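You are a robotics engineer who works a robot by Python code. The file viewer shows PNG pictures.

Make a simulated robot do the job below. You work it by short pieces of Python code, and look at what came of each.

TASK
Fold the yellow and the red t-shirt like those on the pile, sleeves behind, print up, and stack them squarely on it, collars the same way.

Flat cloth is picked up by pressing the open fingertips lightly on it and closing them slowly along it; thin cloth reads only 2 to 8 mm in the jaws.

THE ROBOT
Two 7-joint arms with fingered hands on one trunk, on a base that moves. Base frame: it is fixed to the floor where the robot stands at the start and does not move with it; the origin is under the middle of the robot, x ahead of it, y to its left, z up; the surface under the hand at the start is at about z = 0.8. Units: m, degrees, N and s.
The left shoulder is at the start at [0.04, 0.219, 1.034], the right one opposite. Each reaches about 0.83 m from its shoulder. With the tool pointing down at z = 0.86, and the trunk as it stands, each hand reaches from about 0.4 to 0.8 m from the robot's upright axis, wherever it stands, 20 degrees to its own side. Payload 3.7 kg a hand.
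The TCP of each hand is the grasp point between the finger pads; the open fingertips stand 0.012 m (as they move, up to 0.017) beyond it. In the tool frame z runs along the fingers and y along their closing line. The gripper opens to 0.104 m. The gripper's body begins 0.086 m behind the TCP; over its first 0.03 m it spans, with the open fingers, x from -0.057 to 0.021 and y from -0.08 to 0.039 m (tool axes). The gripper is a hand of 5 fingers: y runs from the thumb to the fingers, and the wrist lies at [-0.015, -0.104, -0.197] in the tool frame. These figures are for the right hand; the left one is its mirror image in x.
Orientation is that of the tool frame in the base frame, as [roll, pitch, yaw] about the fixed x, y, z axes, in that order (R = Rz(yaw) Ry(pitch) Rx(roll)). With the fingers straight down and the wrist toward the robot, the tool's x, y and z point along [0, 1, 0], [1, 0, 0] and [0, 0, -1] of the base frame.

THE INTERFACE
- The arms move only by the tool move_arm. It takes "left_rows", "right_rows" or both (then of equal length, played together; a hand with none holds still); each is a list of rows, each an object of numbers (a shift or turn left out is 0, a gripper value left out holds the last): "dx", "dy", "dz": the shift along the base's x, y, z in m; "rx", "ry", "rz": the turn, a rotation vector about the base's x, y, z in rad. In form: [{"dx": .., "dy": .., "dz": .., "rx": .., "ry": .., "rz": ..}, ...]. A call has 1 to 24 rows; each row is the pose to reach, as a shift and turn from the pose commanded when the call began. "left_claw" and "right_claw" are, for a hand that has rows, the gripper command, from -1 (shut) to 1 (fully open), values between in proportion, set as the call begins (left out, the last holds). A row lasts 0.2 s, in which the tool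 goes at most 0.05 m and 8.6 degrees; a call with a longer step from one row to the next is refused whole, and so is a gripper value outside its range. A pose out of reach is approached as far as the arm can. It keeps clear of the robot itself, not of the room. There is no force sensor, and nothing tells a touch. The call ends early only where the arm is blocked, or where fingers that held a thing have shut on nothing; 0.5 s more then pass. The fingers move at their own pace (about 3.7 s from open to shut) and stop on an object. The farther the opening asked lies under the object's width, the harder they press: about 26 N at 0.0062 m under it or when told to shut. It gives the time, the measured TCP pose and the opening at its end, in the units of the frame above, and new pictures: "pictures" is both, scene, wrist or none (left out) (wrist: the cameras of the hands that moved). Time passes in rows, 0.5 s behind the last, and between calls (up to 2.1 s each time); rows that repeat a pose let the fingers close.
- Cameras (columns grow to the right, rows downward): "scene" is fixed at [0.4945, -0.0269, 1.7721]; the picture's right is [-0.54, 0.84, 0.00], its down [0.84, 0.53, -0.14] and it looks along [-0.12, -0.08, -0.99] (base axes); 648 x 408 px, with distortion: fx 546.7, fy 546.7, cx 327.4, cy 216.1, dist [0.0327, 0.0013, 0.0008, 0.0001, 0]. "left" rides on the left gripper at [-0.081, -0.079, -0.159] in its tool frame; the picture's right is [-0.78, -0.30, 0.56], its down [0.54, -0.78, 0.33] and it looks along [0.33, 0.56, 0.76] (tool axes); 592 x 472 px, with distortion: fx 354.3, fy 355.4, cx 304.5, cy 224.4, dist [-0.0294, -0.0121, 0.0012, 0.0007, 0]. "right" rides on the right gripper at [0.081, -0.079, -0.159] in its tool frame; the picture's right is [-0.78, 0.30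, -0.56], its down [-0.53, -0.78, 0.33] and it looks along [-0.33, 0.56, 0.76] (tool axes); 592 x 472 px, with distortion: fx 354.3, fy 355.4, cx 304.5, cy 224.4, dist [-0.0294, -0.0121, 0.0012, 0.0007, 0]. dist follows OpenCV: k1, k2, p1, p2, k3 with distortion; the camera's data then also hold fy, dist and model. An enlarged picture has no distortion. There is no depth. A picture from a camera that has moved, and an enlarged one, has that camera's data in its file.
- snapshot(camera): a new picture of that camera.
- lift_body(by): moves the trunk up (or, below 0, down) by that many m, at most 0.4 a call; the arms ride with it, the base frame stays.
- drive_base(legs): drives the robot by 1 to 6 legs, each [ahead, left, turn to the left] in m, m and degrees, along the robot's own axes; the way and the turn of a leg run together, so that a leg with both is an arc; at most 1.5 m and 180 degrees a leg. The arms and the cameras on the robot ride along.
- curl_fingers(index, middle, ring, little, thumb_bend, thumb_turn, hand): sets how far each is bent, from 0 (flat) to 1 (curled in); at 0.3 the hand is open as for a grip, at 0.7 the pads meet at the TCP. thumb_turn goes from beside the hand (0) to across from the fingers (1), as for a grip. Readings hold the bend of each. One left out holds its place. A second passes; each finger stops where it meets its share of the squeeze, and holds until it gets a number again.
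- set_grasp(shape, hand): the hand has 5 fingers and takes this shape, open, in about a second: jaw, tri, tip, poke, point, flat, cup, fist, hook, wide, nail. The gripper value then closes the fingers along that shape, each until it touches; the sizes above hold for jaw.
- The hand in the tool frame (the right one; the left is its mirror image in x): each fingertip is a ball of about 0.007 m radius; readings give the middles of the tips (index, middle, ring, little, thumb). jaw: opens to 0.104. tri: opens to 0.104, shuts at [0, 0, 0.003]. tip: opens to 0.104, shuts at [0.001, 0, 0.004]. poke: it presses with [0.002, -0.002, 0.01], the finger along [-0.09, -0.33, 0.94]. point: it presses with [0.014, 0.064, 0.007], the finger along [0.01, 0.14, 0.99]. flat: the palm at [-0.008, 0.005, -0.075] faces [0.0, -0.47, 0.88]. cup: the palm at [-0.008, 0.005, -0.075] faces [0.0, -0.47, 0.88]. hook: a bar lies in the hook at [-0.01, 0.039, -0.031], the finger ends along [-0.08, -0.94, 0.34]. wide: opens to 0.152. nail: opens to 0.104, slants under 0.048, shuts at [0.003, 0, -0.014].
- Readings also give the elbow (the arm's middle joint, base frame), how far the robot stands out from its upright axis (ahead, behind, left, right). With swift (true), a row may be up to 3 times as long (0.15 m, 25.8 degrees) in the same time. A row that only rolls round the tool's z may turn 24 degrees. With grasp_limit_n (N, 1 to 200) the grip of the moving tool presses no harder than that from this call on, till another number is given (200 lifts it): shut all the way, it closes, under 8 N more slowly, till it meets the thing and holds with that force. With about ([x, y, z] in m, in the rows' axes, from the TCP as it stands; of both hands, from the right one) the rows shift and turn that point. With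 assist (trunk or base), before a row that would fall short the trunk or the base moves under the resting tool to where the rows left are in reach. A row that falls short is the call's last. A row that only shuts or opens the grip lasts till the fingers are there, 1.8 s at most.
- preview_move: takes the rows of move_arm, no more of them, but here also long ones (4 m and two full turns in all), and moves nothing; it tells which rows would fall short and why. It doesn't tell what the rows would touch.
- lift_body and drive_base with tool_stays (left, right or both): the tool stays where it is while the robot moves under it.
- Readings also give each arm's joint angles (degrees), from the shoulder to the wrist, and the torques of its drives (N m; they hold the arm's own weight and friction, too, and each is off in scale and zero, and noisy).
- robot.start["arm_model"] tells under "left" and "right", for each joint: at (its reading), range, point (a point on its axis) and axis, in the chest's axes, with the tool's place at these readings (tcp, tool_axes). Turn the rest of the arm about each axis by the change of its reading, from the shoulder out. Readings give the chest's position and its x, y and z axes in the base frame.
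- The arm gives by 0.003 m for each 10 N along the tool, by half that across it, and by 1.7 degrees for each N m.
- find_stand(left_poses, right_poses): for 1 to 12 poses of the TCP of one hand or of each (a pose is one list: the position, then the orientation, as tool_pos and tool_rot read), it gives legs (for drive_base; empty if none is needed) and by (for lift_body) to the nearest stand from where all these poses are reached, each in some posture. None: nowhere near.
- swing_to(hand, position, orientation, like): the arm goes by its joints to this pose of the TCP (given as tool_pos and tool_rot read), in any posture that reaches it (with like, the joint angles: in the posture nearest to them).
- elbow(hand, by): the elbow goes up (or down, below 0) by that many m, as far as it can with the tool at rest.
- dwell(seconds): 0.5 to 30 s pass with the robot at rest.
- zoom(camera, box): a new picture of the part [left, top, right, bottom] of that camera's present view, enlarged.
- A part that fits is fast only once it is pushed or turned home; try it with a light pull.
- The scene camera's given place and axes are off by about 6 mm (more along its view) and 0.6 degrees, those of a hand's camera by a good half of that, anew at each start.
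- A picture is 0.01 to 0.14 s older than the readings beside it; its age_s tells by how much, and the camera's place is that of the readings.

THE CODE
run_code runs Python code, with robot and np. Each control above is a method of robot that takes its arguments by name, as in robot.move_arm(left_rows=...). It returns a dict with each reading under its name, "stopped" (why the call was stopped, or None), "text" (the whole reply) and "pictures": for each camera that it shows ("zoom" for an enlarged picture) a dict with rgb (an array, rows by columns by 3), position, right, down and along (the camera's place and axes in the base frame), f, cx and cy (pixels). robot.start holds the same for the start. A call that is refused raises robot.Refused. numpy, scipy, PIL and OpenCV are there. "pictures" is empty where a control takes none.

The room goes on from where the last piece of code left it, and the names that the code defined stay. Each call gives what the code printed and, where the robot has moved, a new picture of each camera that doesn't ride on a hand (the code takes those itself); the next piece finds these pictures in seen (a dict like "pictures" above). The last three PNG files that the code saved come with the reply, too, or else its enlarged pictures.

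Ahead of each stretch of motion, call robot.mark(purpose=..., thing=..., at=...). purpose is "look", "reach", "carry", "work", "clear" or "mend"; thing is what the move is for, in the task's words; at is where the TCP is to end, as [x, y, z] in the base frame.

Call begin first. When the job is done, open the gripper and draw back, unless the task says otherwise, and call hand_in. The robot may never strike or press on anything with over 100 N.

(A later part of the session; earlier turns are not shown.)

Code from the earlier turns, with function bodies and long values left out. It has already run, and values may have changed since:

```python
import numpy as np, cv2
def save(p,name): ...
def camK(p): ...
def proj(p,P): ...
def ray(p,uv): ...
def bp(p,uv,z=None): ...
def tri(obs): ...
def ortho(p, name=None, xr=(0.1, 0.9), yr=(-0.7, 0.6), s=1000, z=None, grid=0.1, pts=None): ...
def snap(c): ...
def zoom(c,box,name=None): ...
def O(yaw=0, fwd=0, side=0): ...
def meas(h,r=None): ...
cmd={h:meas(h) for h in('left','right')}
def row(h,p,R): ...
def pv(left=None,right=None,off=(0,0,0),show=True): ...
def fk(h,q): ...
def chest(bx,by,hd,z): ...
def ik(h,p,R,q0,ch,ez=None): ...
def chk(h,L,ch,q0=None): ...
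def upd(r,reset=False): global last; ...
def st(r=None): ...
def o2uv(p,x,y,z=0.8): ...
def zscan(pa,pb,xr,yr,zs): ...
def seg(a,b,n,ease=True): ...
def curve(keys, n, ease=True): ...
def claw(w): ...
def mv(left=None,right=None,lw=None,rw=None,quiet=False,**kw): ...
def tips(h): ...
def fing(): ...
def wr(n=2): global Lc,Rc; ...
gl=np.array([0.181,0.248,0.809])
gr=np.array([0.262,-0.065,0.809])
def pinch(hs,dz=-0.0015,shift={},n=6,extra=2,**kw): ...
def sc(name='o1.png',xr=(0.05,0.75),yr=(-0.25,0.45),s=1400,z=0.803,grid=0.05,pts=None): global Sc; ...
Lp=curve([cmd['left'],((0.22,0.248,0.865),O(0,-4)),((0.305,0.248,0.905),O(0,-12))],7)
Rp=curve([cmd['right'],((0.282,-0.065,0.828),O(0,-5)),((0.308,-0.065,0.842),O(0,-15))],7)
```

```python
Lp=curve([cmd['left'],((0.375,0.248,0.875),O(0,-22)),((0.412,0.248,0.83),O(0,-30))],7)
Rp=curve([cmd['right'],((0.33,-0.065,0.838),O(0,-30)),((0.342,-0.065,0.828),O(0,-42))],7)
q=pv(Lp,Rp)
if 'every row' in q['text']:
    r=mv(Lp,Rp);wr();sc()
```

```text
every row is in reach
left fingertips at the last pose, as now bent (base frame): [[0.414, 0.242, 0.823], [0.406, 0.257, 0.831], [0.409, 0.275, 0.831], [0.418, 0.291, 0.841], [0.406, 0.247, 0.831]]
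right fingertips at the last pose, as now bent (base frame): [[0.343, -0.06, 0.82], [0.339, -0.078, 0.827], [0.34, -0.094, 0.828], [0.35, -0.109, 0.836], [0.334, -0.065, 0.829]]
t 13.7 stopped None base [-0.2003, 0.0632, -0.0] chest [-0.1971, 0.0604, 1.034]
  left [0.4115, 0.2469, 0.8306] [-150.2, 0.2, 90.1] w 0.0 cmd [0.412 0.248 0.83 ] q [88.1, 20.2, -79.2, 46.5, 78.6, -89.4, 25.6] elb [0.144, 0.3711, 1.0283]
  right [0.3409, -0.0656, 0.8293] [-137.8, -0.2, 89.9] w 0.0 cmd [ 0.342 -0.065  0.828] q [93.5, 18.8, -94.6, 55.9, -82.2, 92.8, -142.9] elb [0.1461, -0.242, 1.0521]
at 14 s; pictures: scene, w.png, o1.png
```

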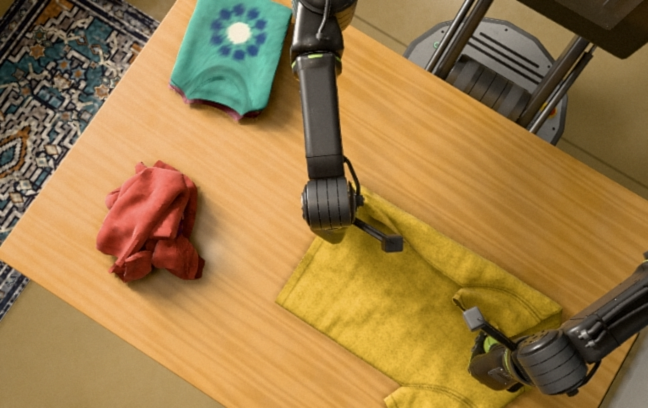

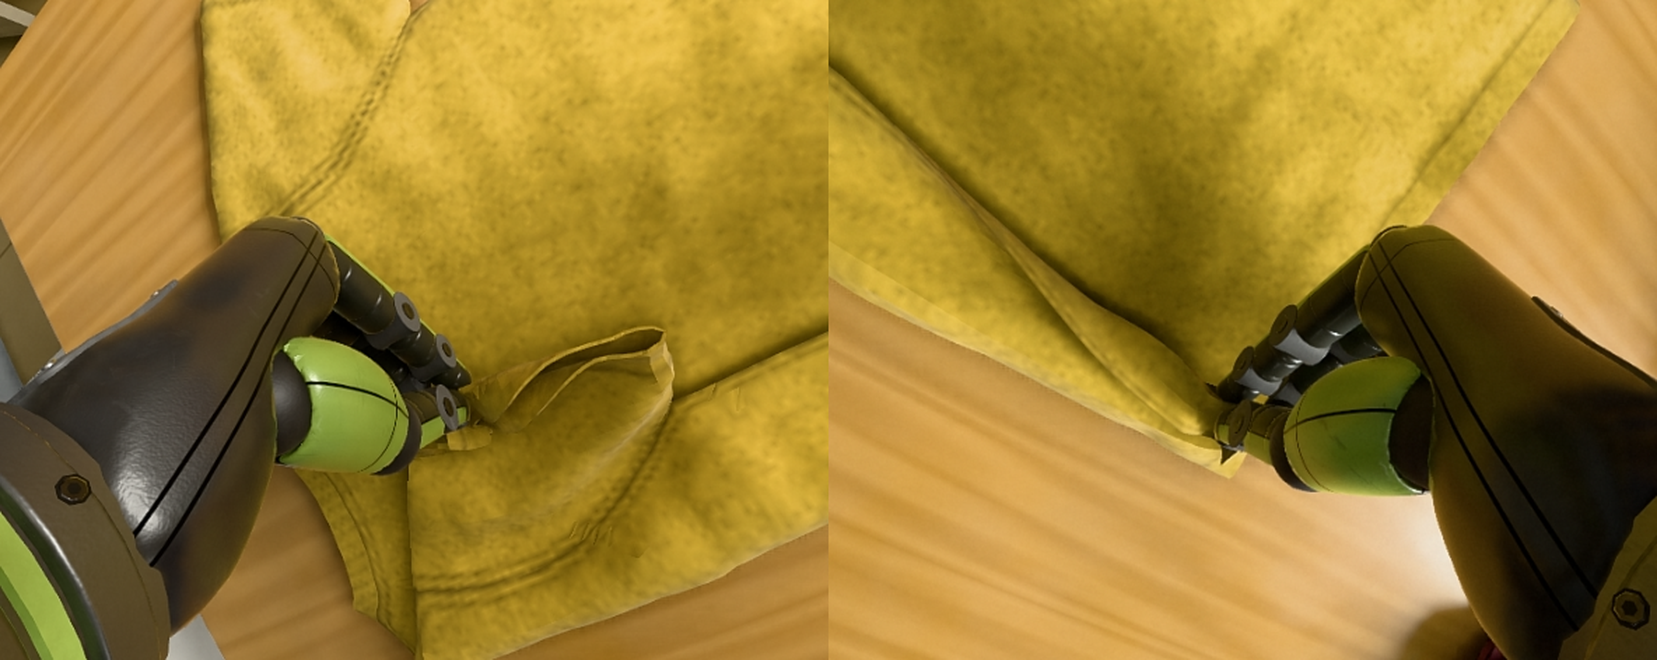

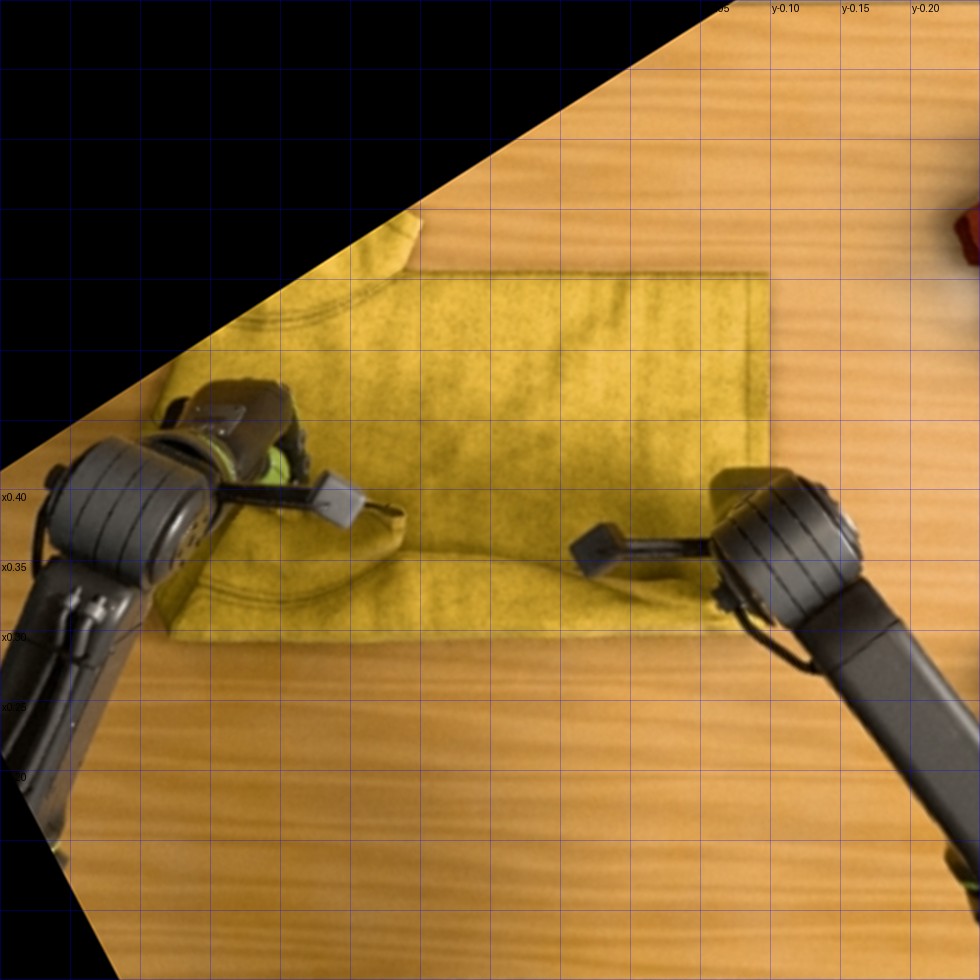

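```python
r=mv(seg(cmd['left'],((0.425,0.248,0.826),O(0,-30)),2),seg(cmd['right'],((0.346,-0.065,0.828),O(0,-42)),2),quiet=True)
robot.mark(purpose='clear',thing='yellow t-shirt',at=[0.44,0.248,0.88])
Lp=seg(cmd['left'],((0.427,0.248,0.829),O(0,-30)),4);Rp=seg(cmd['right'],((0.348,-0.065,0.832),O(0,-42)),4)
Lp+=curve([Lp[-1],((0.445,0.248,0.85),O(0,-22)),((0.46,0.248,0.90),O(0,-8))],6);Rp+=curve([Rp[-1],((0.375,-0.065,0.845),O(0,-34)),((0.42,-0.065,0.90),O(0,-12))],6)
r=mv(Lp,Rp,0.03,0.03);wr();sc()
```

```text
t 19.2 stopped None base [-0.2003, 0.0633, -0.0] chest [-0.1974, 0.0603, 1.0335]
  left [0.4582, 0.2475, 0.9016] [-171.8, 0.1, 89.7] w 0.0286 cmd [0.46  0.248 0.9  ] q [94.0, 27.0, -80.8, 60.8, 71.9, -77.0, 33.8] elb [0.1299, 0.4059, 1.0569]
  right [0.4189, -0.0655, 0.9011] [-168.0, -0.2, 90.2] w 0.0313 cmd [ 0.42  -0.065  0.9  ] q [102.3, 24.2, -95.7, 68.4, -96.8, 75.4, -134.4] elb [0.1311, -0.2712, 1.0961]
at 19 s; pictures: scene, w.png, o1.png
```

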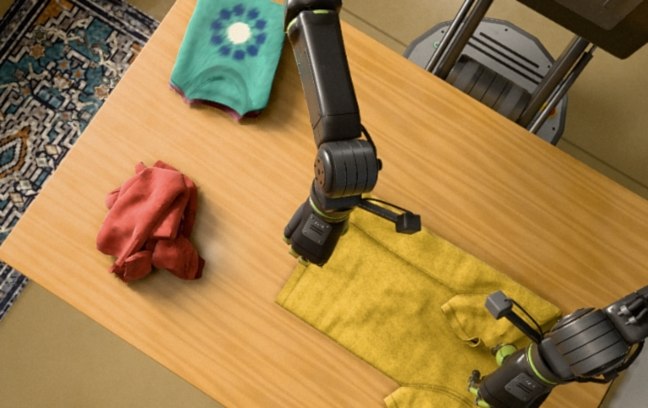

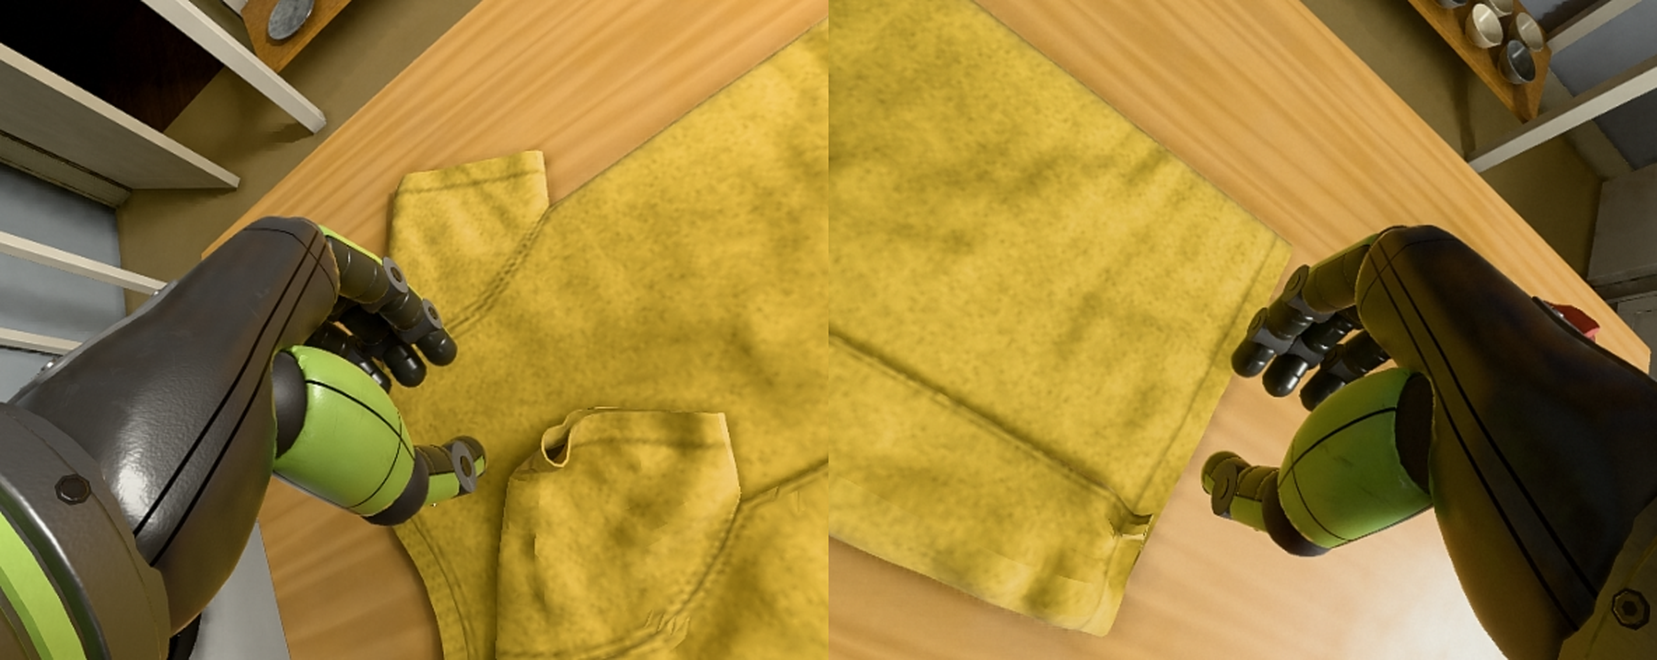

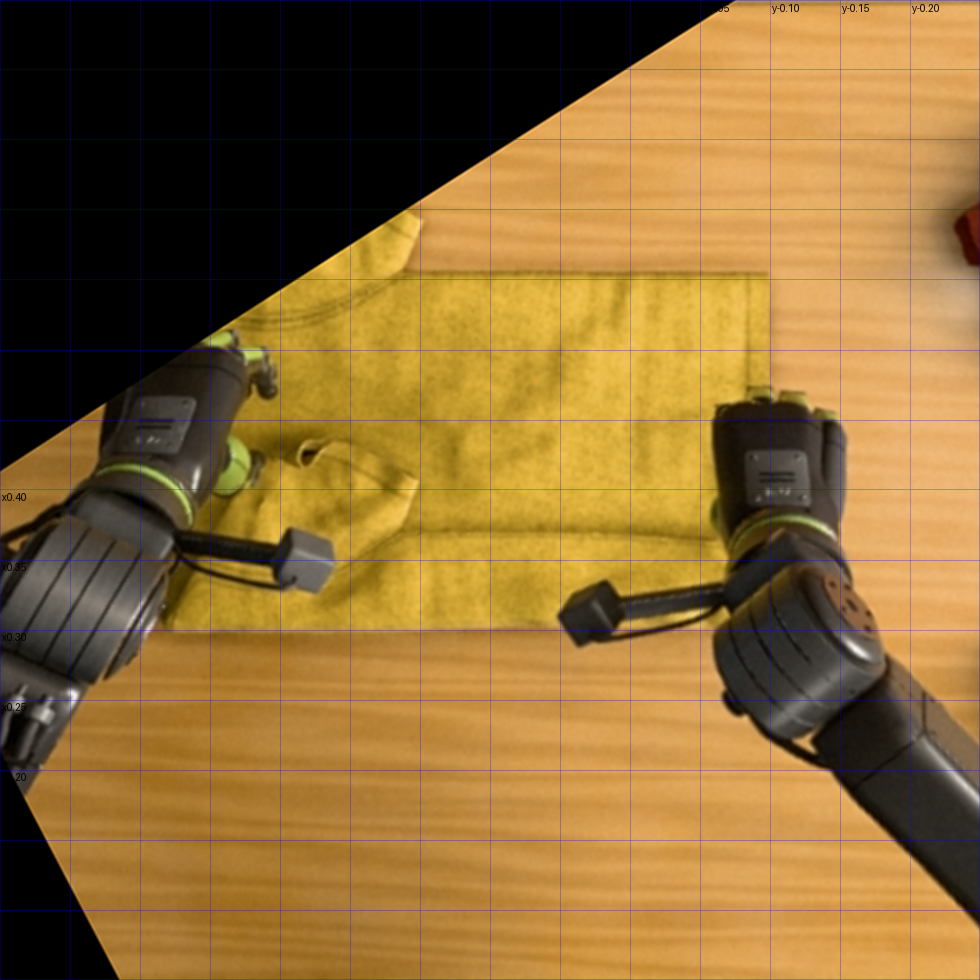

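```python
st();wr()
ortho(Lc,'o1.png',xr=(0.25,0.7),yr=(0.0,0.45),s=2000,z=0.803,grid=0.05);ortho(Rc,'o2.png',xr=(0.25,0.7),yr=(-0.2,0.25),s=2000,z=0.803,grid=0.05)
```

```text
t 19.2 stopped None base [-0.2003, 0.0633, -0.0] chest [-0.1974, 0.0603, 1.0335]
  left [0.4582, 0.2475, 0.9016] [-171.8, 0.1, 89.7] w 0.0286 cmd [0.46  0.248 0.9  ] q [94.0, 27.0, -80.8, 60.8, 71.9, -77.0, 33.8] elb [0.1299, 0.4059, 1.0569]
  right [0.4189, -0.0655, 0.9011] [-168.0, -0.2, 90.2] w 0.0313 cmd [ 0.42  -0.065  0.9  ] q [102.3, 24.2, -95.7, 68.4, -96.8, 75.4, -134.4] elb [0.1311, -0.2712, 1.0961]
at 19 s; pictures: w.png, o1.png, o2.png
```

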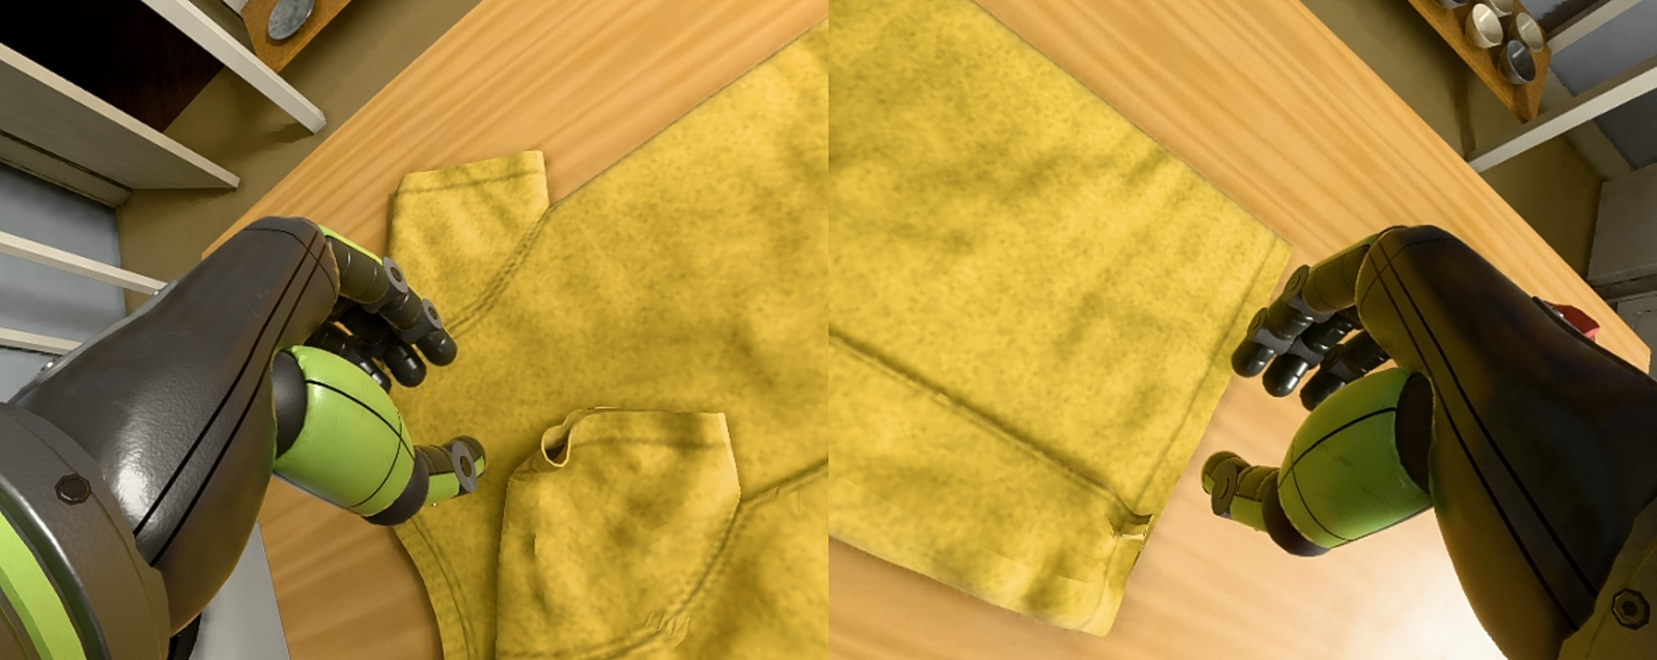

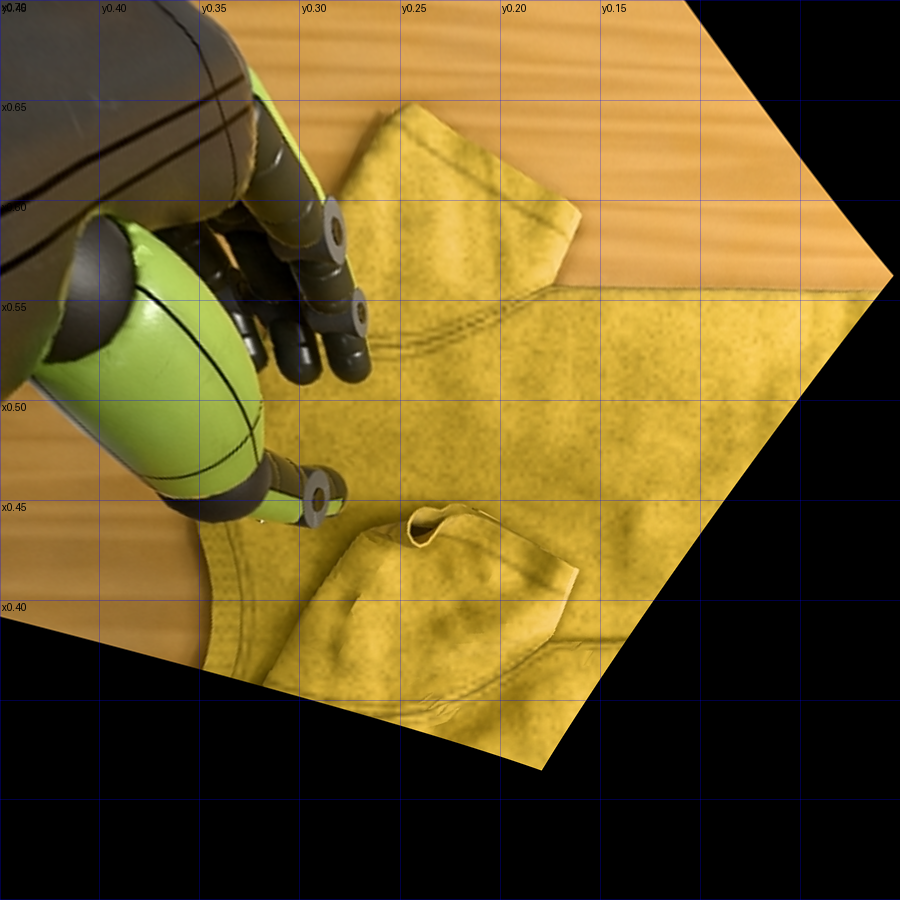

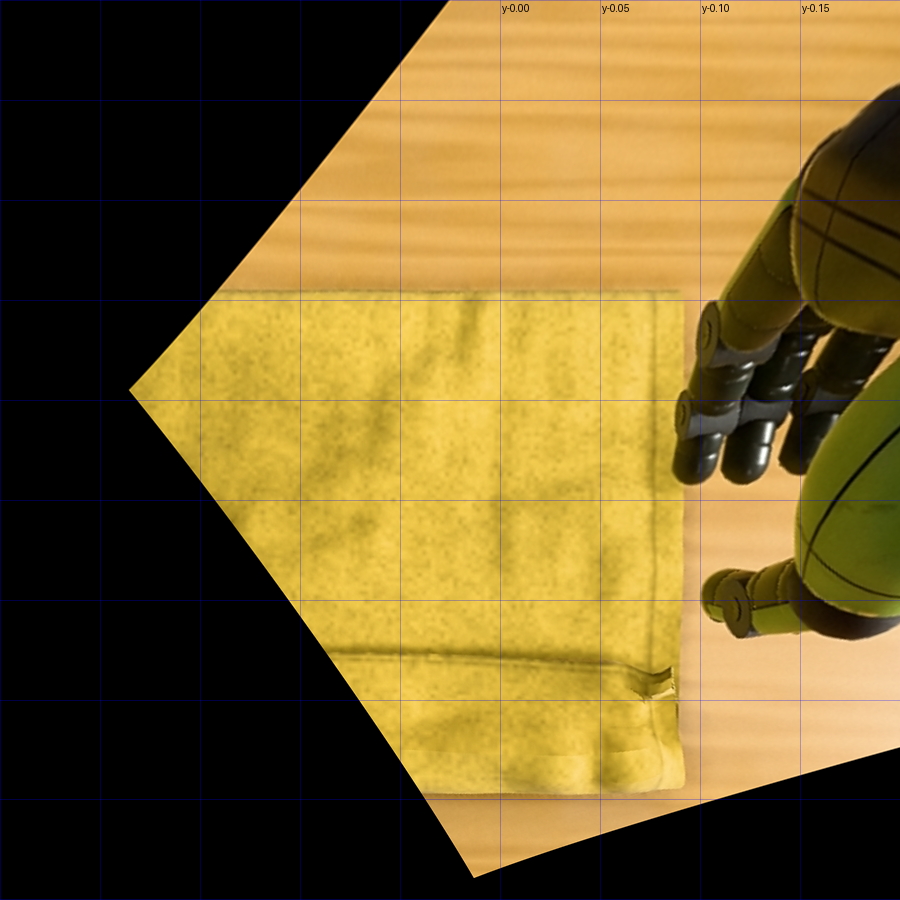

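```python
robot.mark(purpose='reach',thing='yellow t-shirt',at=[0.613,0.238,0.809])
r=robot.drive_base(legs=[[0.095,0,0]]);upd(r,True);st()
gl=np.array([0.613,0.238,0.8085]);gr=np.array([0.527,-0.069,0.8085])
Lp=curve([cmd['left'],(gl+[-0.004,0,0.03],O()),(gl,O())],7);Rp=curve([cmd['right'],(gr+[0,0,0.03],O()),(gr,O())],7)
q=pv(Lp+[((0.48,0.238,0.905),O(0,12)),((0.36,0.238,0.832),O(0,28))],Rp+[((0.48,-0.069,0.842),O(0,12)),((0.44,-0.069,0.832),O(0,32))])
if 'every row' in q['text']:
    r=mv(Lp,Rp);wr()
```

```text
t 21.0 stopped None base [-0.1039, 0.0603, 0.3] chest [-0.1023, 0.0604, 1.0334]
  left [0.5529, 0.2477, 0.9015] [-171.7, 0.1, 89.7] w 0.0286 cmd [0.5529 0.2477 0.9015] q [94.0, 27.1, -80.8, 60.9, 71.9, -77.0, 33.8] elb [0.2251, 0.406, 1.0569]
  right [0.5132, -0.0653, 0.9008] [-167.9, -0.2, 90.2] w 0.0313 cmd [ 0.5132 -0.0653  0.9008] q [102.4, 24.3, -95.7, 68.6, -96.8, 75.5, -134.3] elb [0.2261, -0.271, 1.0959]
every row is in reach
left fingertips at the last pose, as now bent (base frame): [[0.382, 0.232, 0.838], [0.382, 0.249, 0.838], [0.38, 0.265, 0.842], [0.377, 0.281, 0.854], [0.342, 0.238, 0.818]]
right fingertips at the last pose, as now bent (base frame): [[0.461, -0.063, 0.84], [0.461, -0.08, 0.84], [0.46, -0.097, 0.844], [0.455, -0.112, 0.855], [0.423, -0.069, 0.817]]
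t 22.9 stopped None base [-0.104, 0.0603, 0.3] chest [-0.1029, 0.0602, 1.0335]
  left [0.6133, 0.2374, 0.8092] [179.7, 0.1, 89.7] w 0.0289 cmd [0.613  0.238  0.8085] q [84.1, 20.4, -81.6, 48.6, 62.5, -58.3, 32.8] elb [0.2369, 0.3721, 1.0061]
  right [0.5263, -0.0692, 0.809] [-179.9, -0.1, 89.9] w 0.0313 cmd [ 0.527  -0.069   0.8085] q [94.2, 29.2, -101.7, 80.6, -117.3, 60.0, -117.9] elb [0.221, -0.296, 1.0511]
at 23 s; pictures: scene, w.png
```

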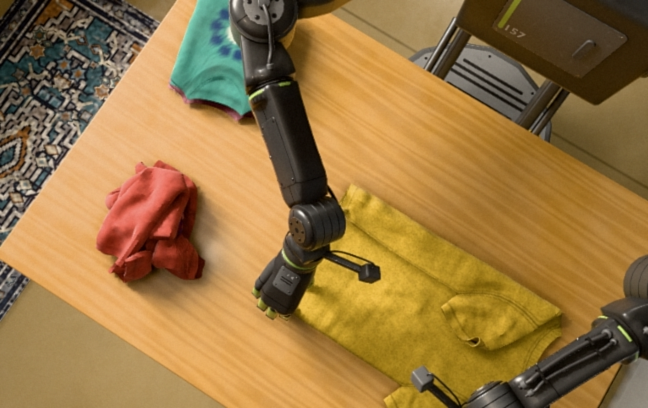

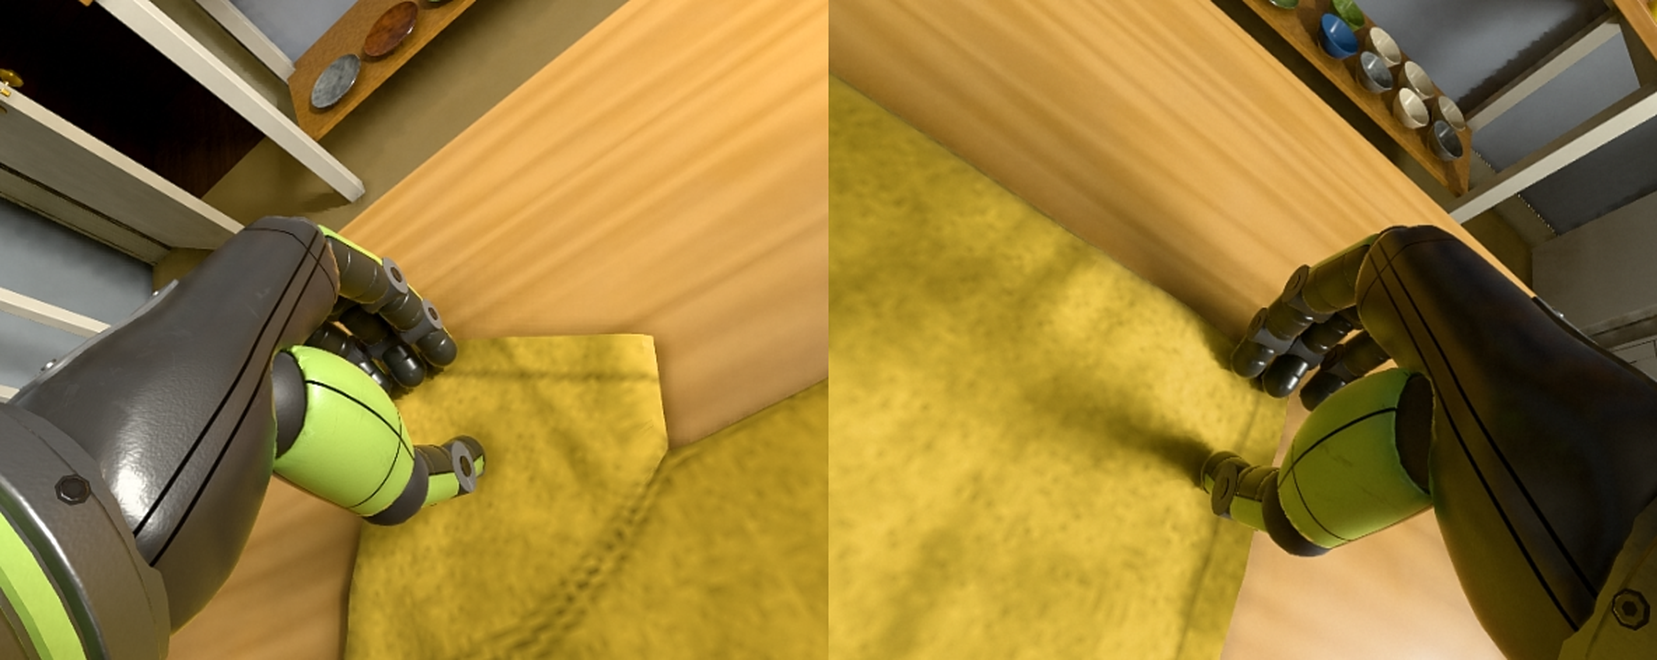

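```python
robot.mark(purpose='work',thing='yellow t-shirt',at=[0.36,0.238,0.832])
r=pinch(['left','right'],dz=-0.003,shift={'left':[-0.014,0,0],'right':[-0.014,0,0]},n=5,extra=2);fing();wr();sc()
```

```text
t 24.7 stopped None base [-0.104, 0.0603, 0.3] chest [-0.1041, 0.0602, 1.0341]
  left [0.5991, 0.237, 0.8092] [179.6, 0.2, 89.7] w 0.0 cmd [0.599  0.238  0.8055] q [84.5, 23.6, -83.9, 55.4, 62.2, -58.7, 37.2] elb [0.2318, 0.3892, 1.0078]
  right [0.5131, -0.0687, 0.8091] [180.0, -0.2, 89.9] w 0.0 cmd [ 0.513  -0.069   0.8055] q [94.5, 30.7, -101.9, 84.4, -118.5, 60.9, -115.5] elb [0.2171, -0.3039, 1.053]
left bend [0.68, 0.71, 0.72, 0.72, 0.7, 1.0] 
 tool [[-0.0076, 0.0043, 0.0043], [0.0116, 0.0022, 0.0037], [0.0271, -0.0001, 0.0001], [0.0434, 0.0019, -0.0115], [-0.0006, -0.0085, 0.0032]] 
 tq [21.42, -0.32, 2.84, -0.21, -0.06, 0.0, 0.03]
right bend [0.7, 0.71, 0.72, 0.72, 0.7, 1.0] 
 tool [[0.0071, 0.0035, 0.004], [-0.0106, 0.0031, 0.0038], [-0.0284, 0.0002, 0.0004], [-0.0433, 0.0018, -0.0123], [-0.0002, -0.0105, 0.0031]] 
 tq [13.25, -1.24, 3.53, -0.41, -0.26, 0.13, -0.08]
at 25 s; pictures: scene, w.png, o1.png
```

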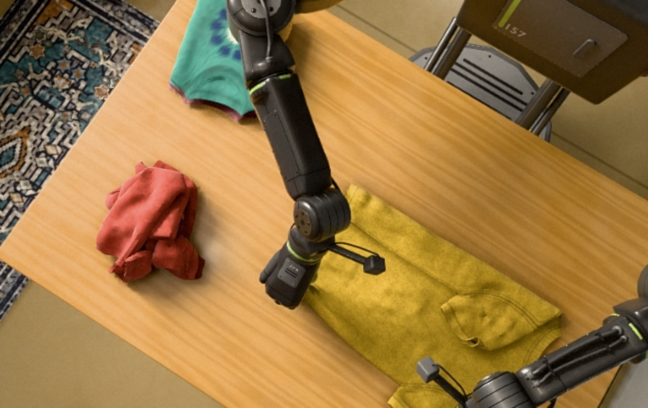

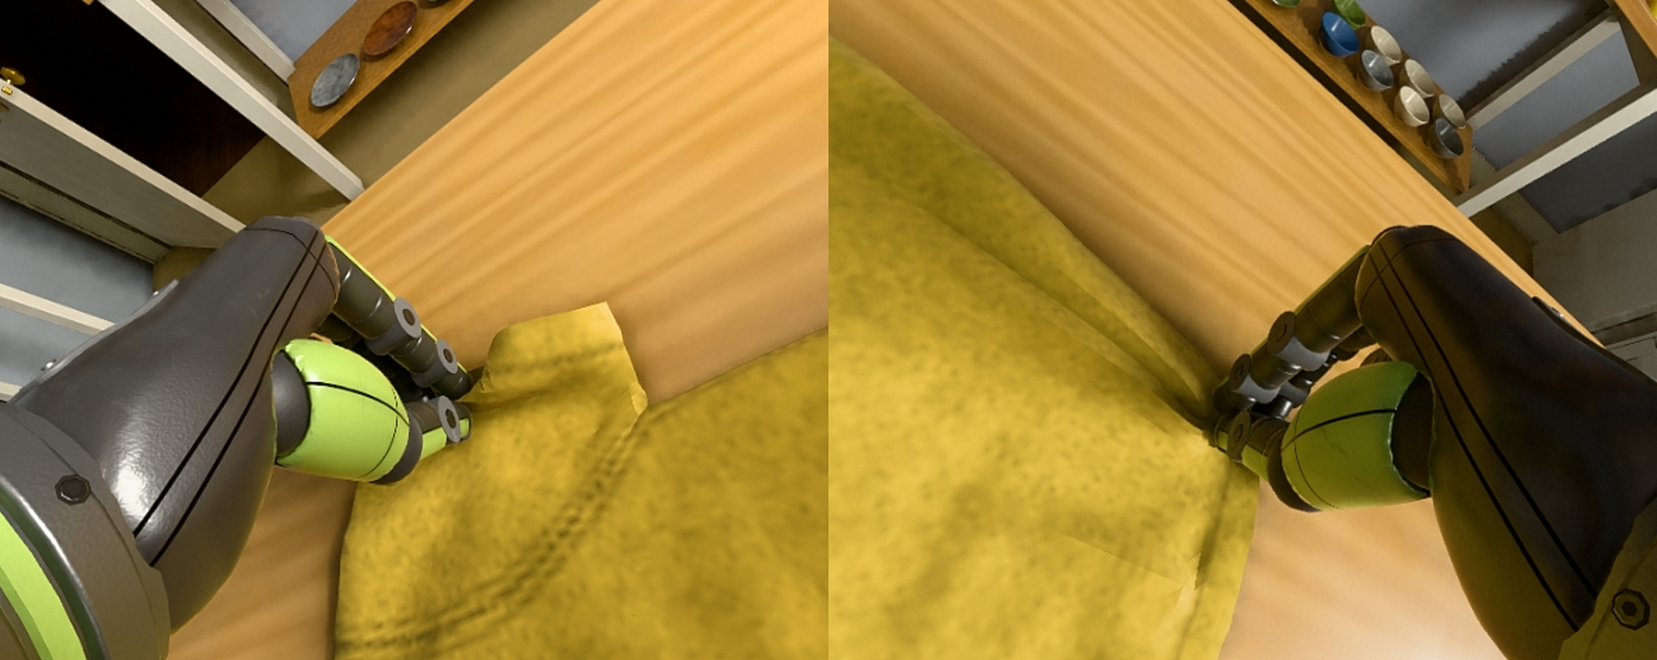

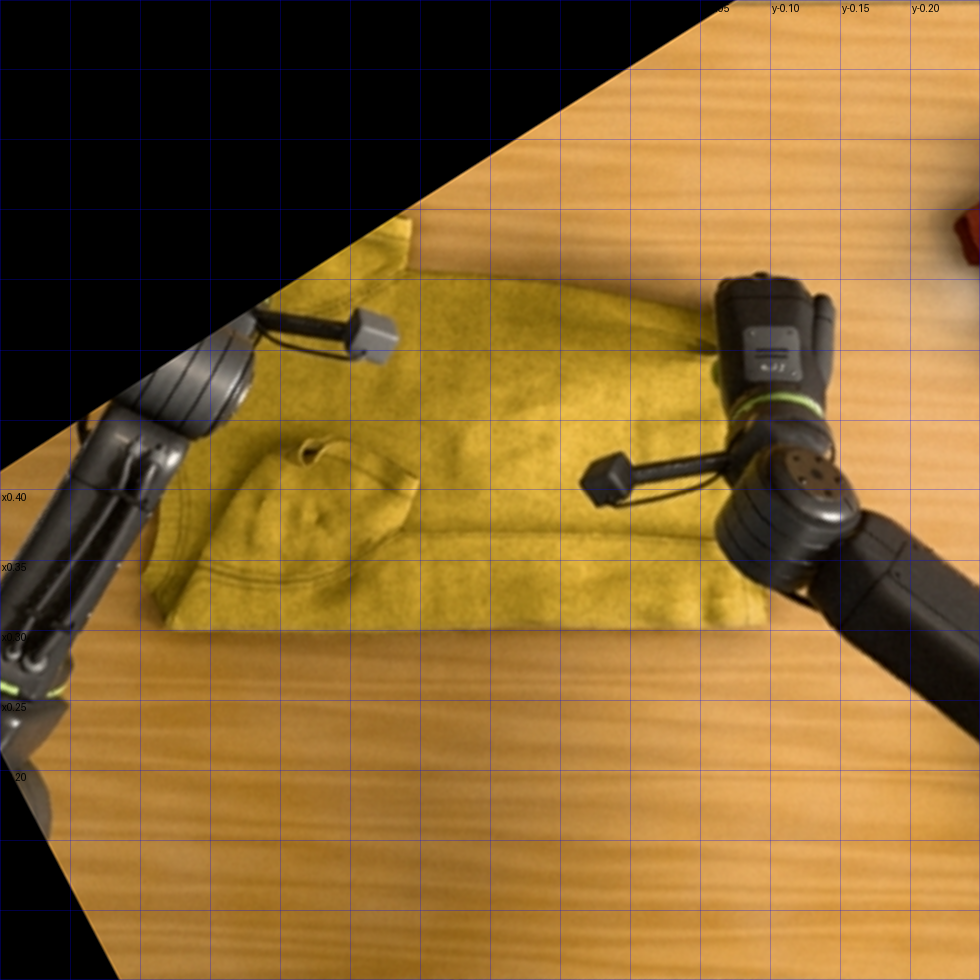

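```python
Lp=curve([cmd['left'],((0.57,0.238,0.868),O(0,4)),((0.48,0.238,0.908),O(0,12)),((0.395,0.238,0.88),O(0,22)),((0.348,0.238,0.835),O(0,28))],13)
Rp=curve([cmd['right'],((0.503,-0.069,0.83),O(0,5)),((0.475,-0.069,0.844),O(0,15)),((0.448,-0.069,0.84),O(0,26)),((0.432,-0.069,0.83),O(0,33))],13)
r=mv(Lp,Rp);wr();sc()
```

```text
t 28.4 stopped None base [-0.104, 0.0602, 0.3] chest [-0.1038, 0.0608, 1.0338]
  left [0.3477, 0.2375, 0.8352] [152.2, 0.0, 89.9] w 0.0 cmd [0.348 0.238 0.835] q [74.9, 58.7, -92.8, 141.4, 7.7, -82.4, 90.4] elb [0.1099, 0.5399, 0.9859]
  right [0.4365, -0.0679, 0.8338] [149.1, -0.1, 89.9] w 0.0 cmd [ 0.432 -0.069  0.83 ] q [121.2, 21.9, -146.7, 122.5, -164.2, 68.3, -42.6] elb [0.199, -0.2669, 1.1751]
at 30 s; pictures: scene, w.png, o1.png
```

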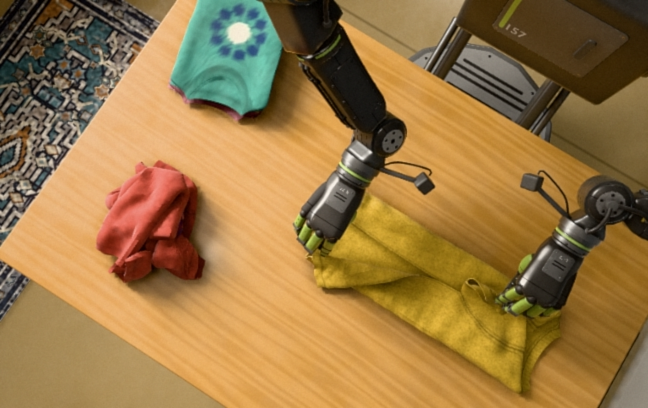

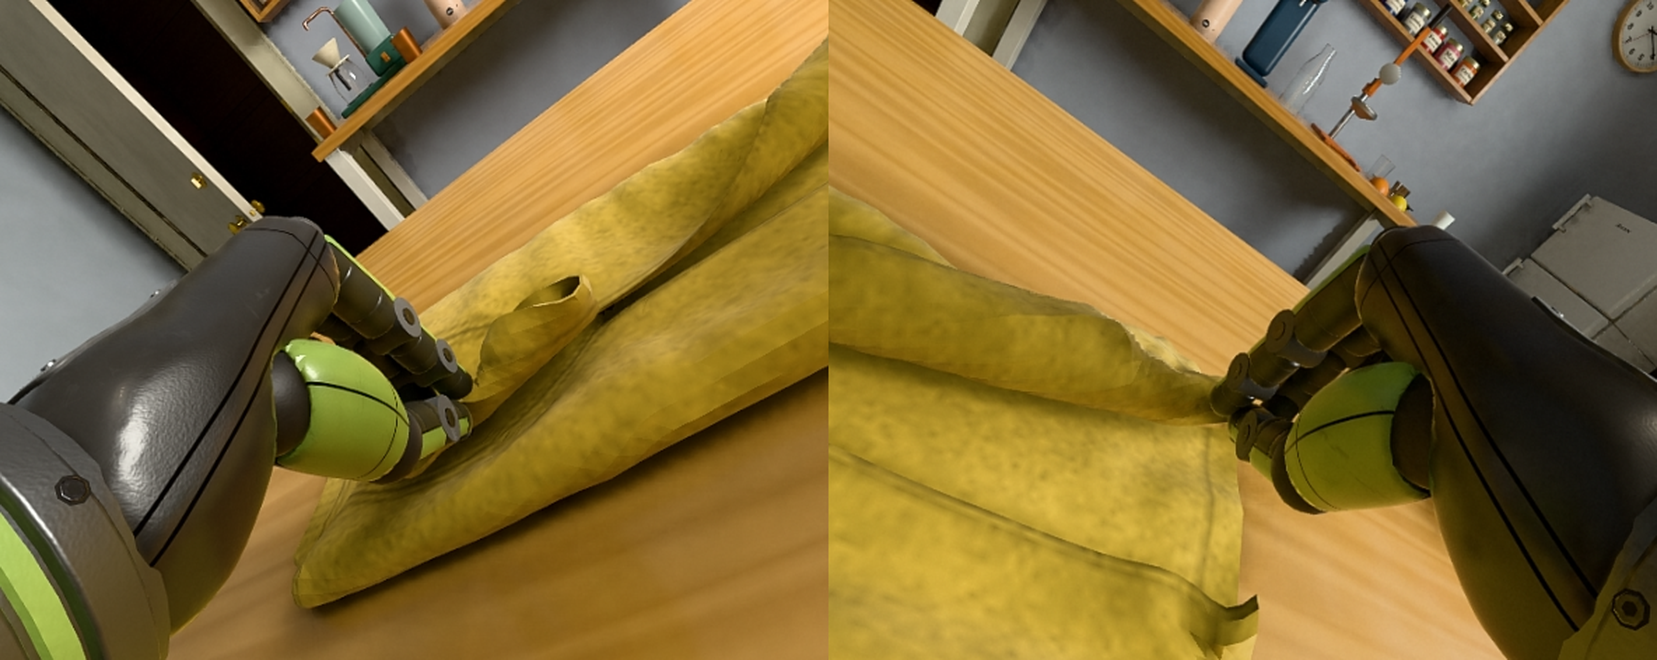

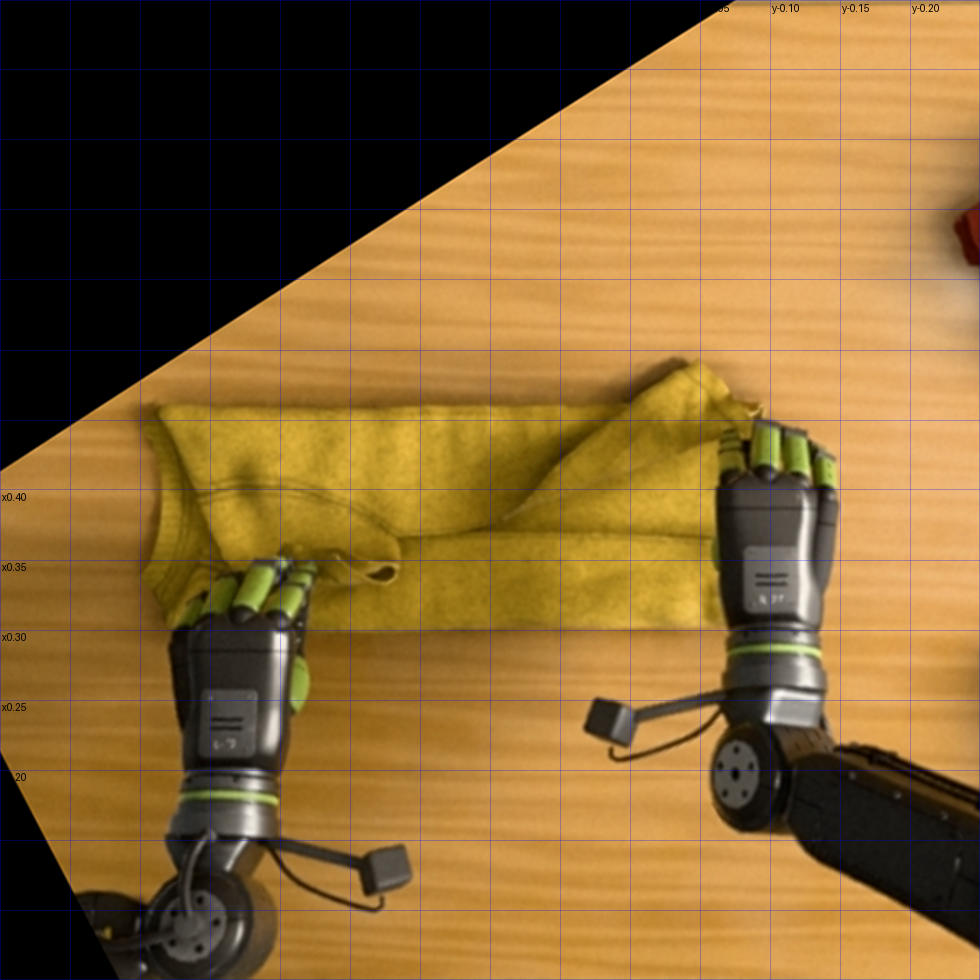

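```python
Z=zoom('scene',[280,190,440,320],'z1.png')
ortho(Z,'o1.png',xr=(0.28,0.55),yr=(-0.15,0.2),s=3000,z=0.815,grid=0.05)
zoom('right',[100,150,400,400],'z2.png')
print(tips('right'),tips('left'))
```

```text
[[ 0.4414 -0.0589  0.8316]
 [ 0.4426 -0.079   0.8307]
 [ 0.4395 -0.0958  0.836 ]
 [ 0.4355 -0.111   0.8471]
 [ 0.4341 -0.0708  0.8329]] [[0.3546 0.2309 0.8332]
 [0.3513 0.246  0.8323]
 [0.3477 0.2646 0.8351]
 [0.3441 0.2809 0.8463]
 [0.3434 0.237  0.829 ]]
at 33 s; pictures: z1.png, o1.png, z2.png
```

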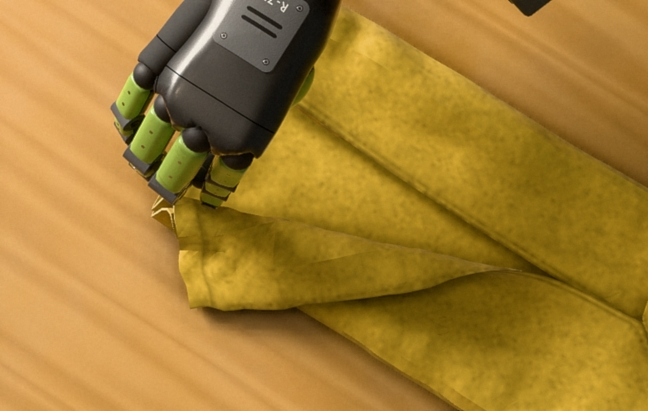

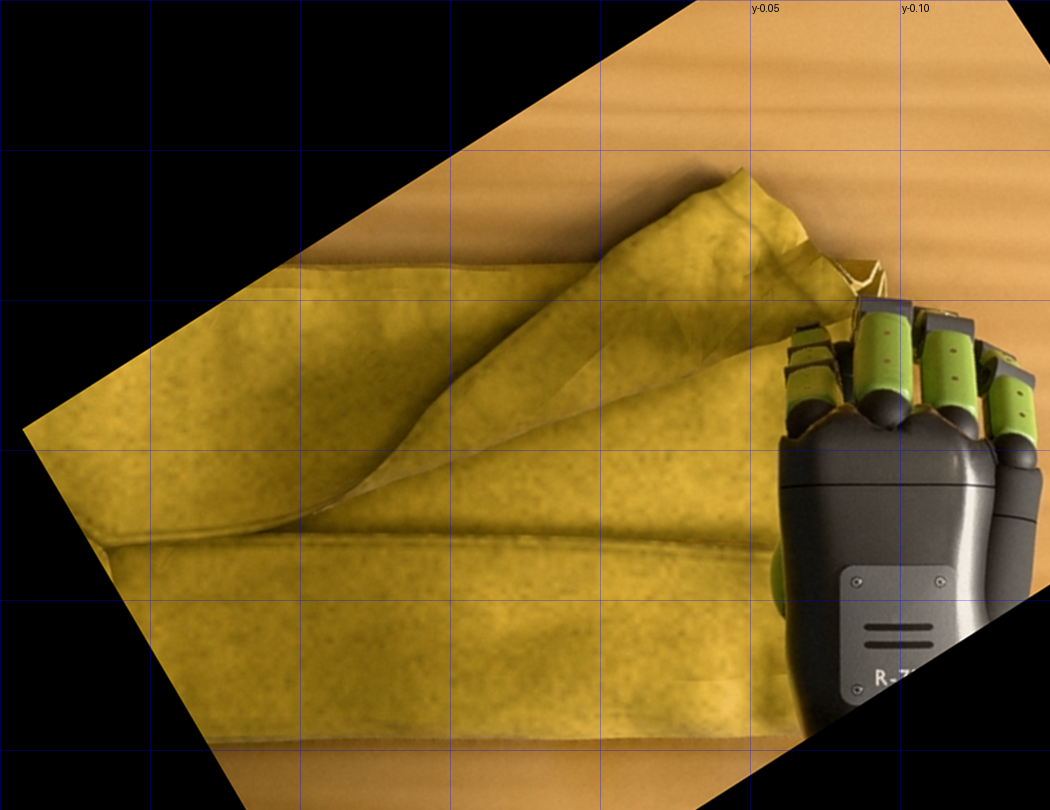

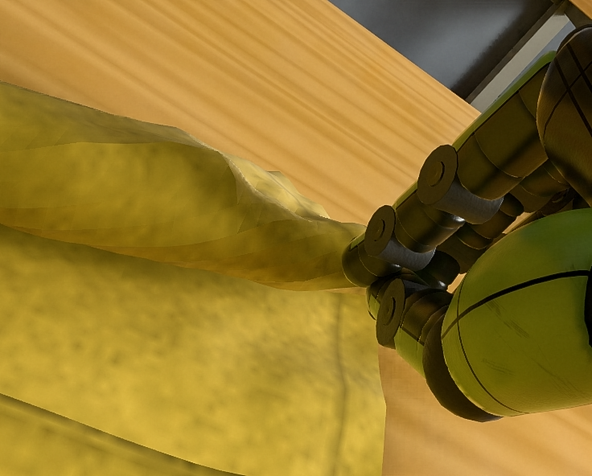

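```python
robot.mark(purpose='mend',thing='yellow t-shirt',at=[0.386,0.238,0.835])
Lp=curve([cmd['left'],((0.40,0.238,0.878),O(0,22)),((0.475,0.238,0.9),O(0,15))],6)
Lp+=curve([Lp[-1],((0.425,0.238,0.878),O(0,22)),((0.388,0.238,0.835),O(0,28))],6)
Rp=curve([cmd['right'],((0.46,-0.069,0.838),O(0,28)),((0.49,-0.069,0.826),O(0,24))],6)
Rp+=seg(Rp[-1],((0.468,-0.069,0.828),O(0,30)),6)
r=mv(Lp,Rp);wr();sc()
```

```text
t 36.9 stopped None base [-0.104, 0.0603, 0.3] chest [-0.1037, 0.0606, 1.0335]
  left [0.3889, 0.2385, 0.8349] [152.0, -0.2, 89.9] w 0.0 cmd [0.388 0.238 0.835] q [76.0, 56.6, -91.3, 133.3, 10.0, -76.7, 88.2] elb [0.12, 0.533, 0.987]
  right [0.4722, -0.0683, 0.8315] [152.1, 0.2, 89.8] w 0.0 cmd [ 0.468 -0.069  0.828] q [107.7, 33.6, -127.3, 113.8, -160.9, 65.1, -66.5] elb [0.1989, -0.321, 1.1059]
at 38 s; pictures: scene, w.png, o1.png
```

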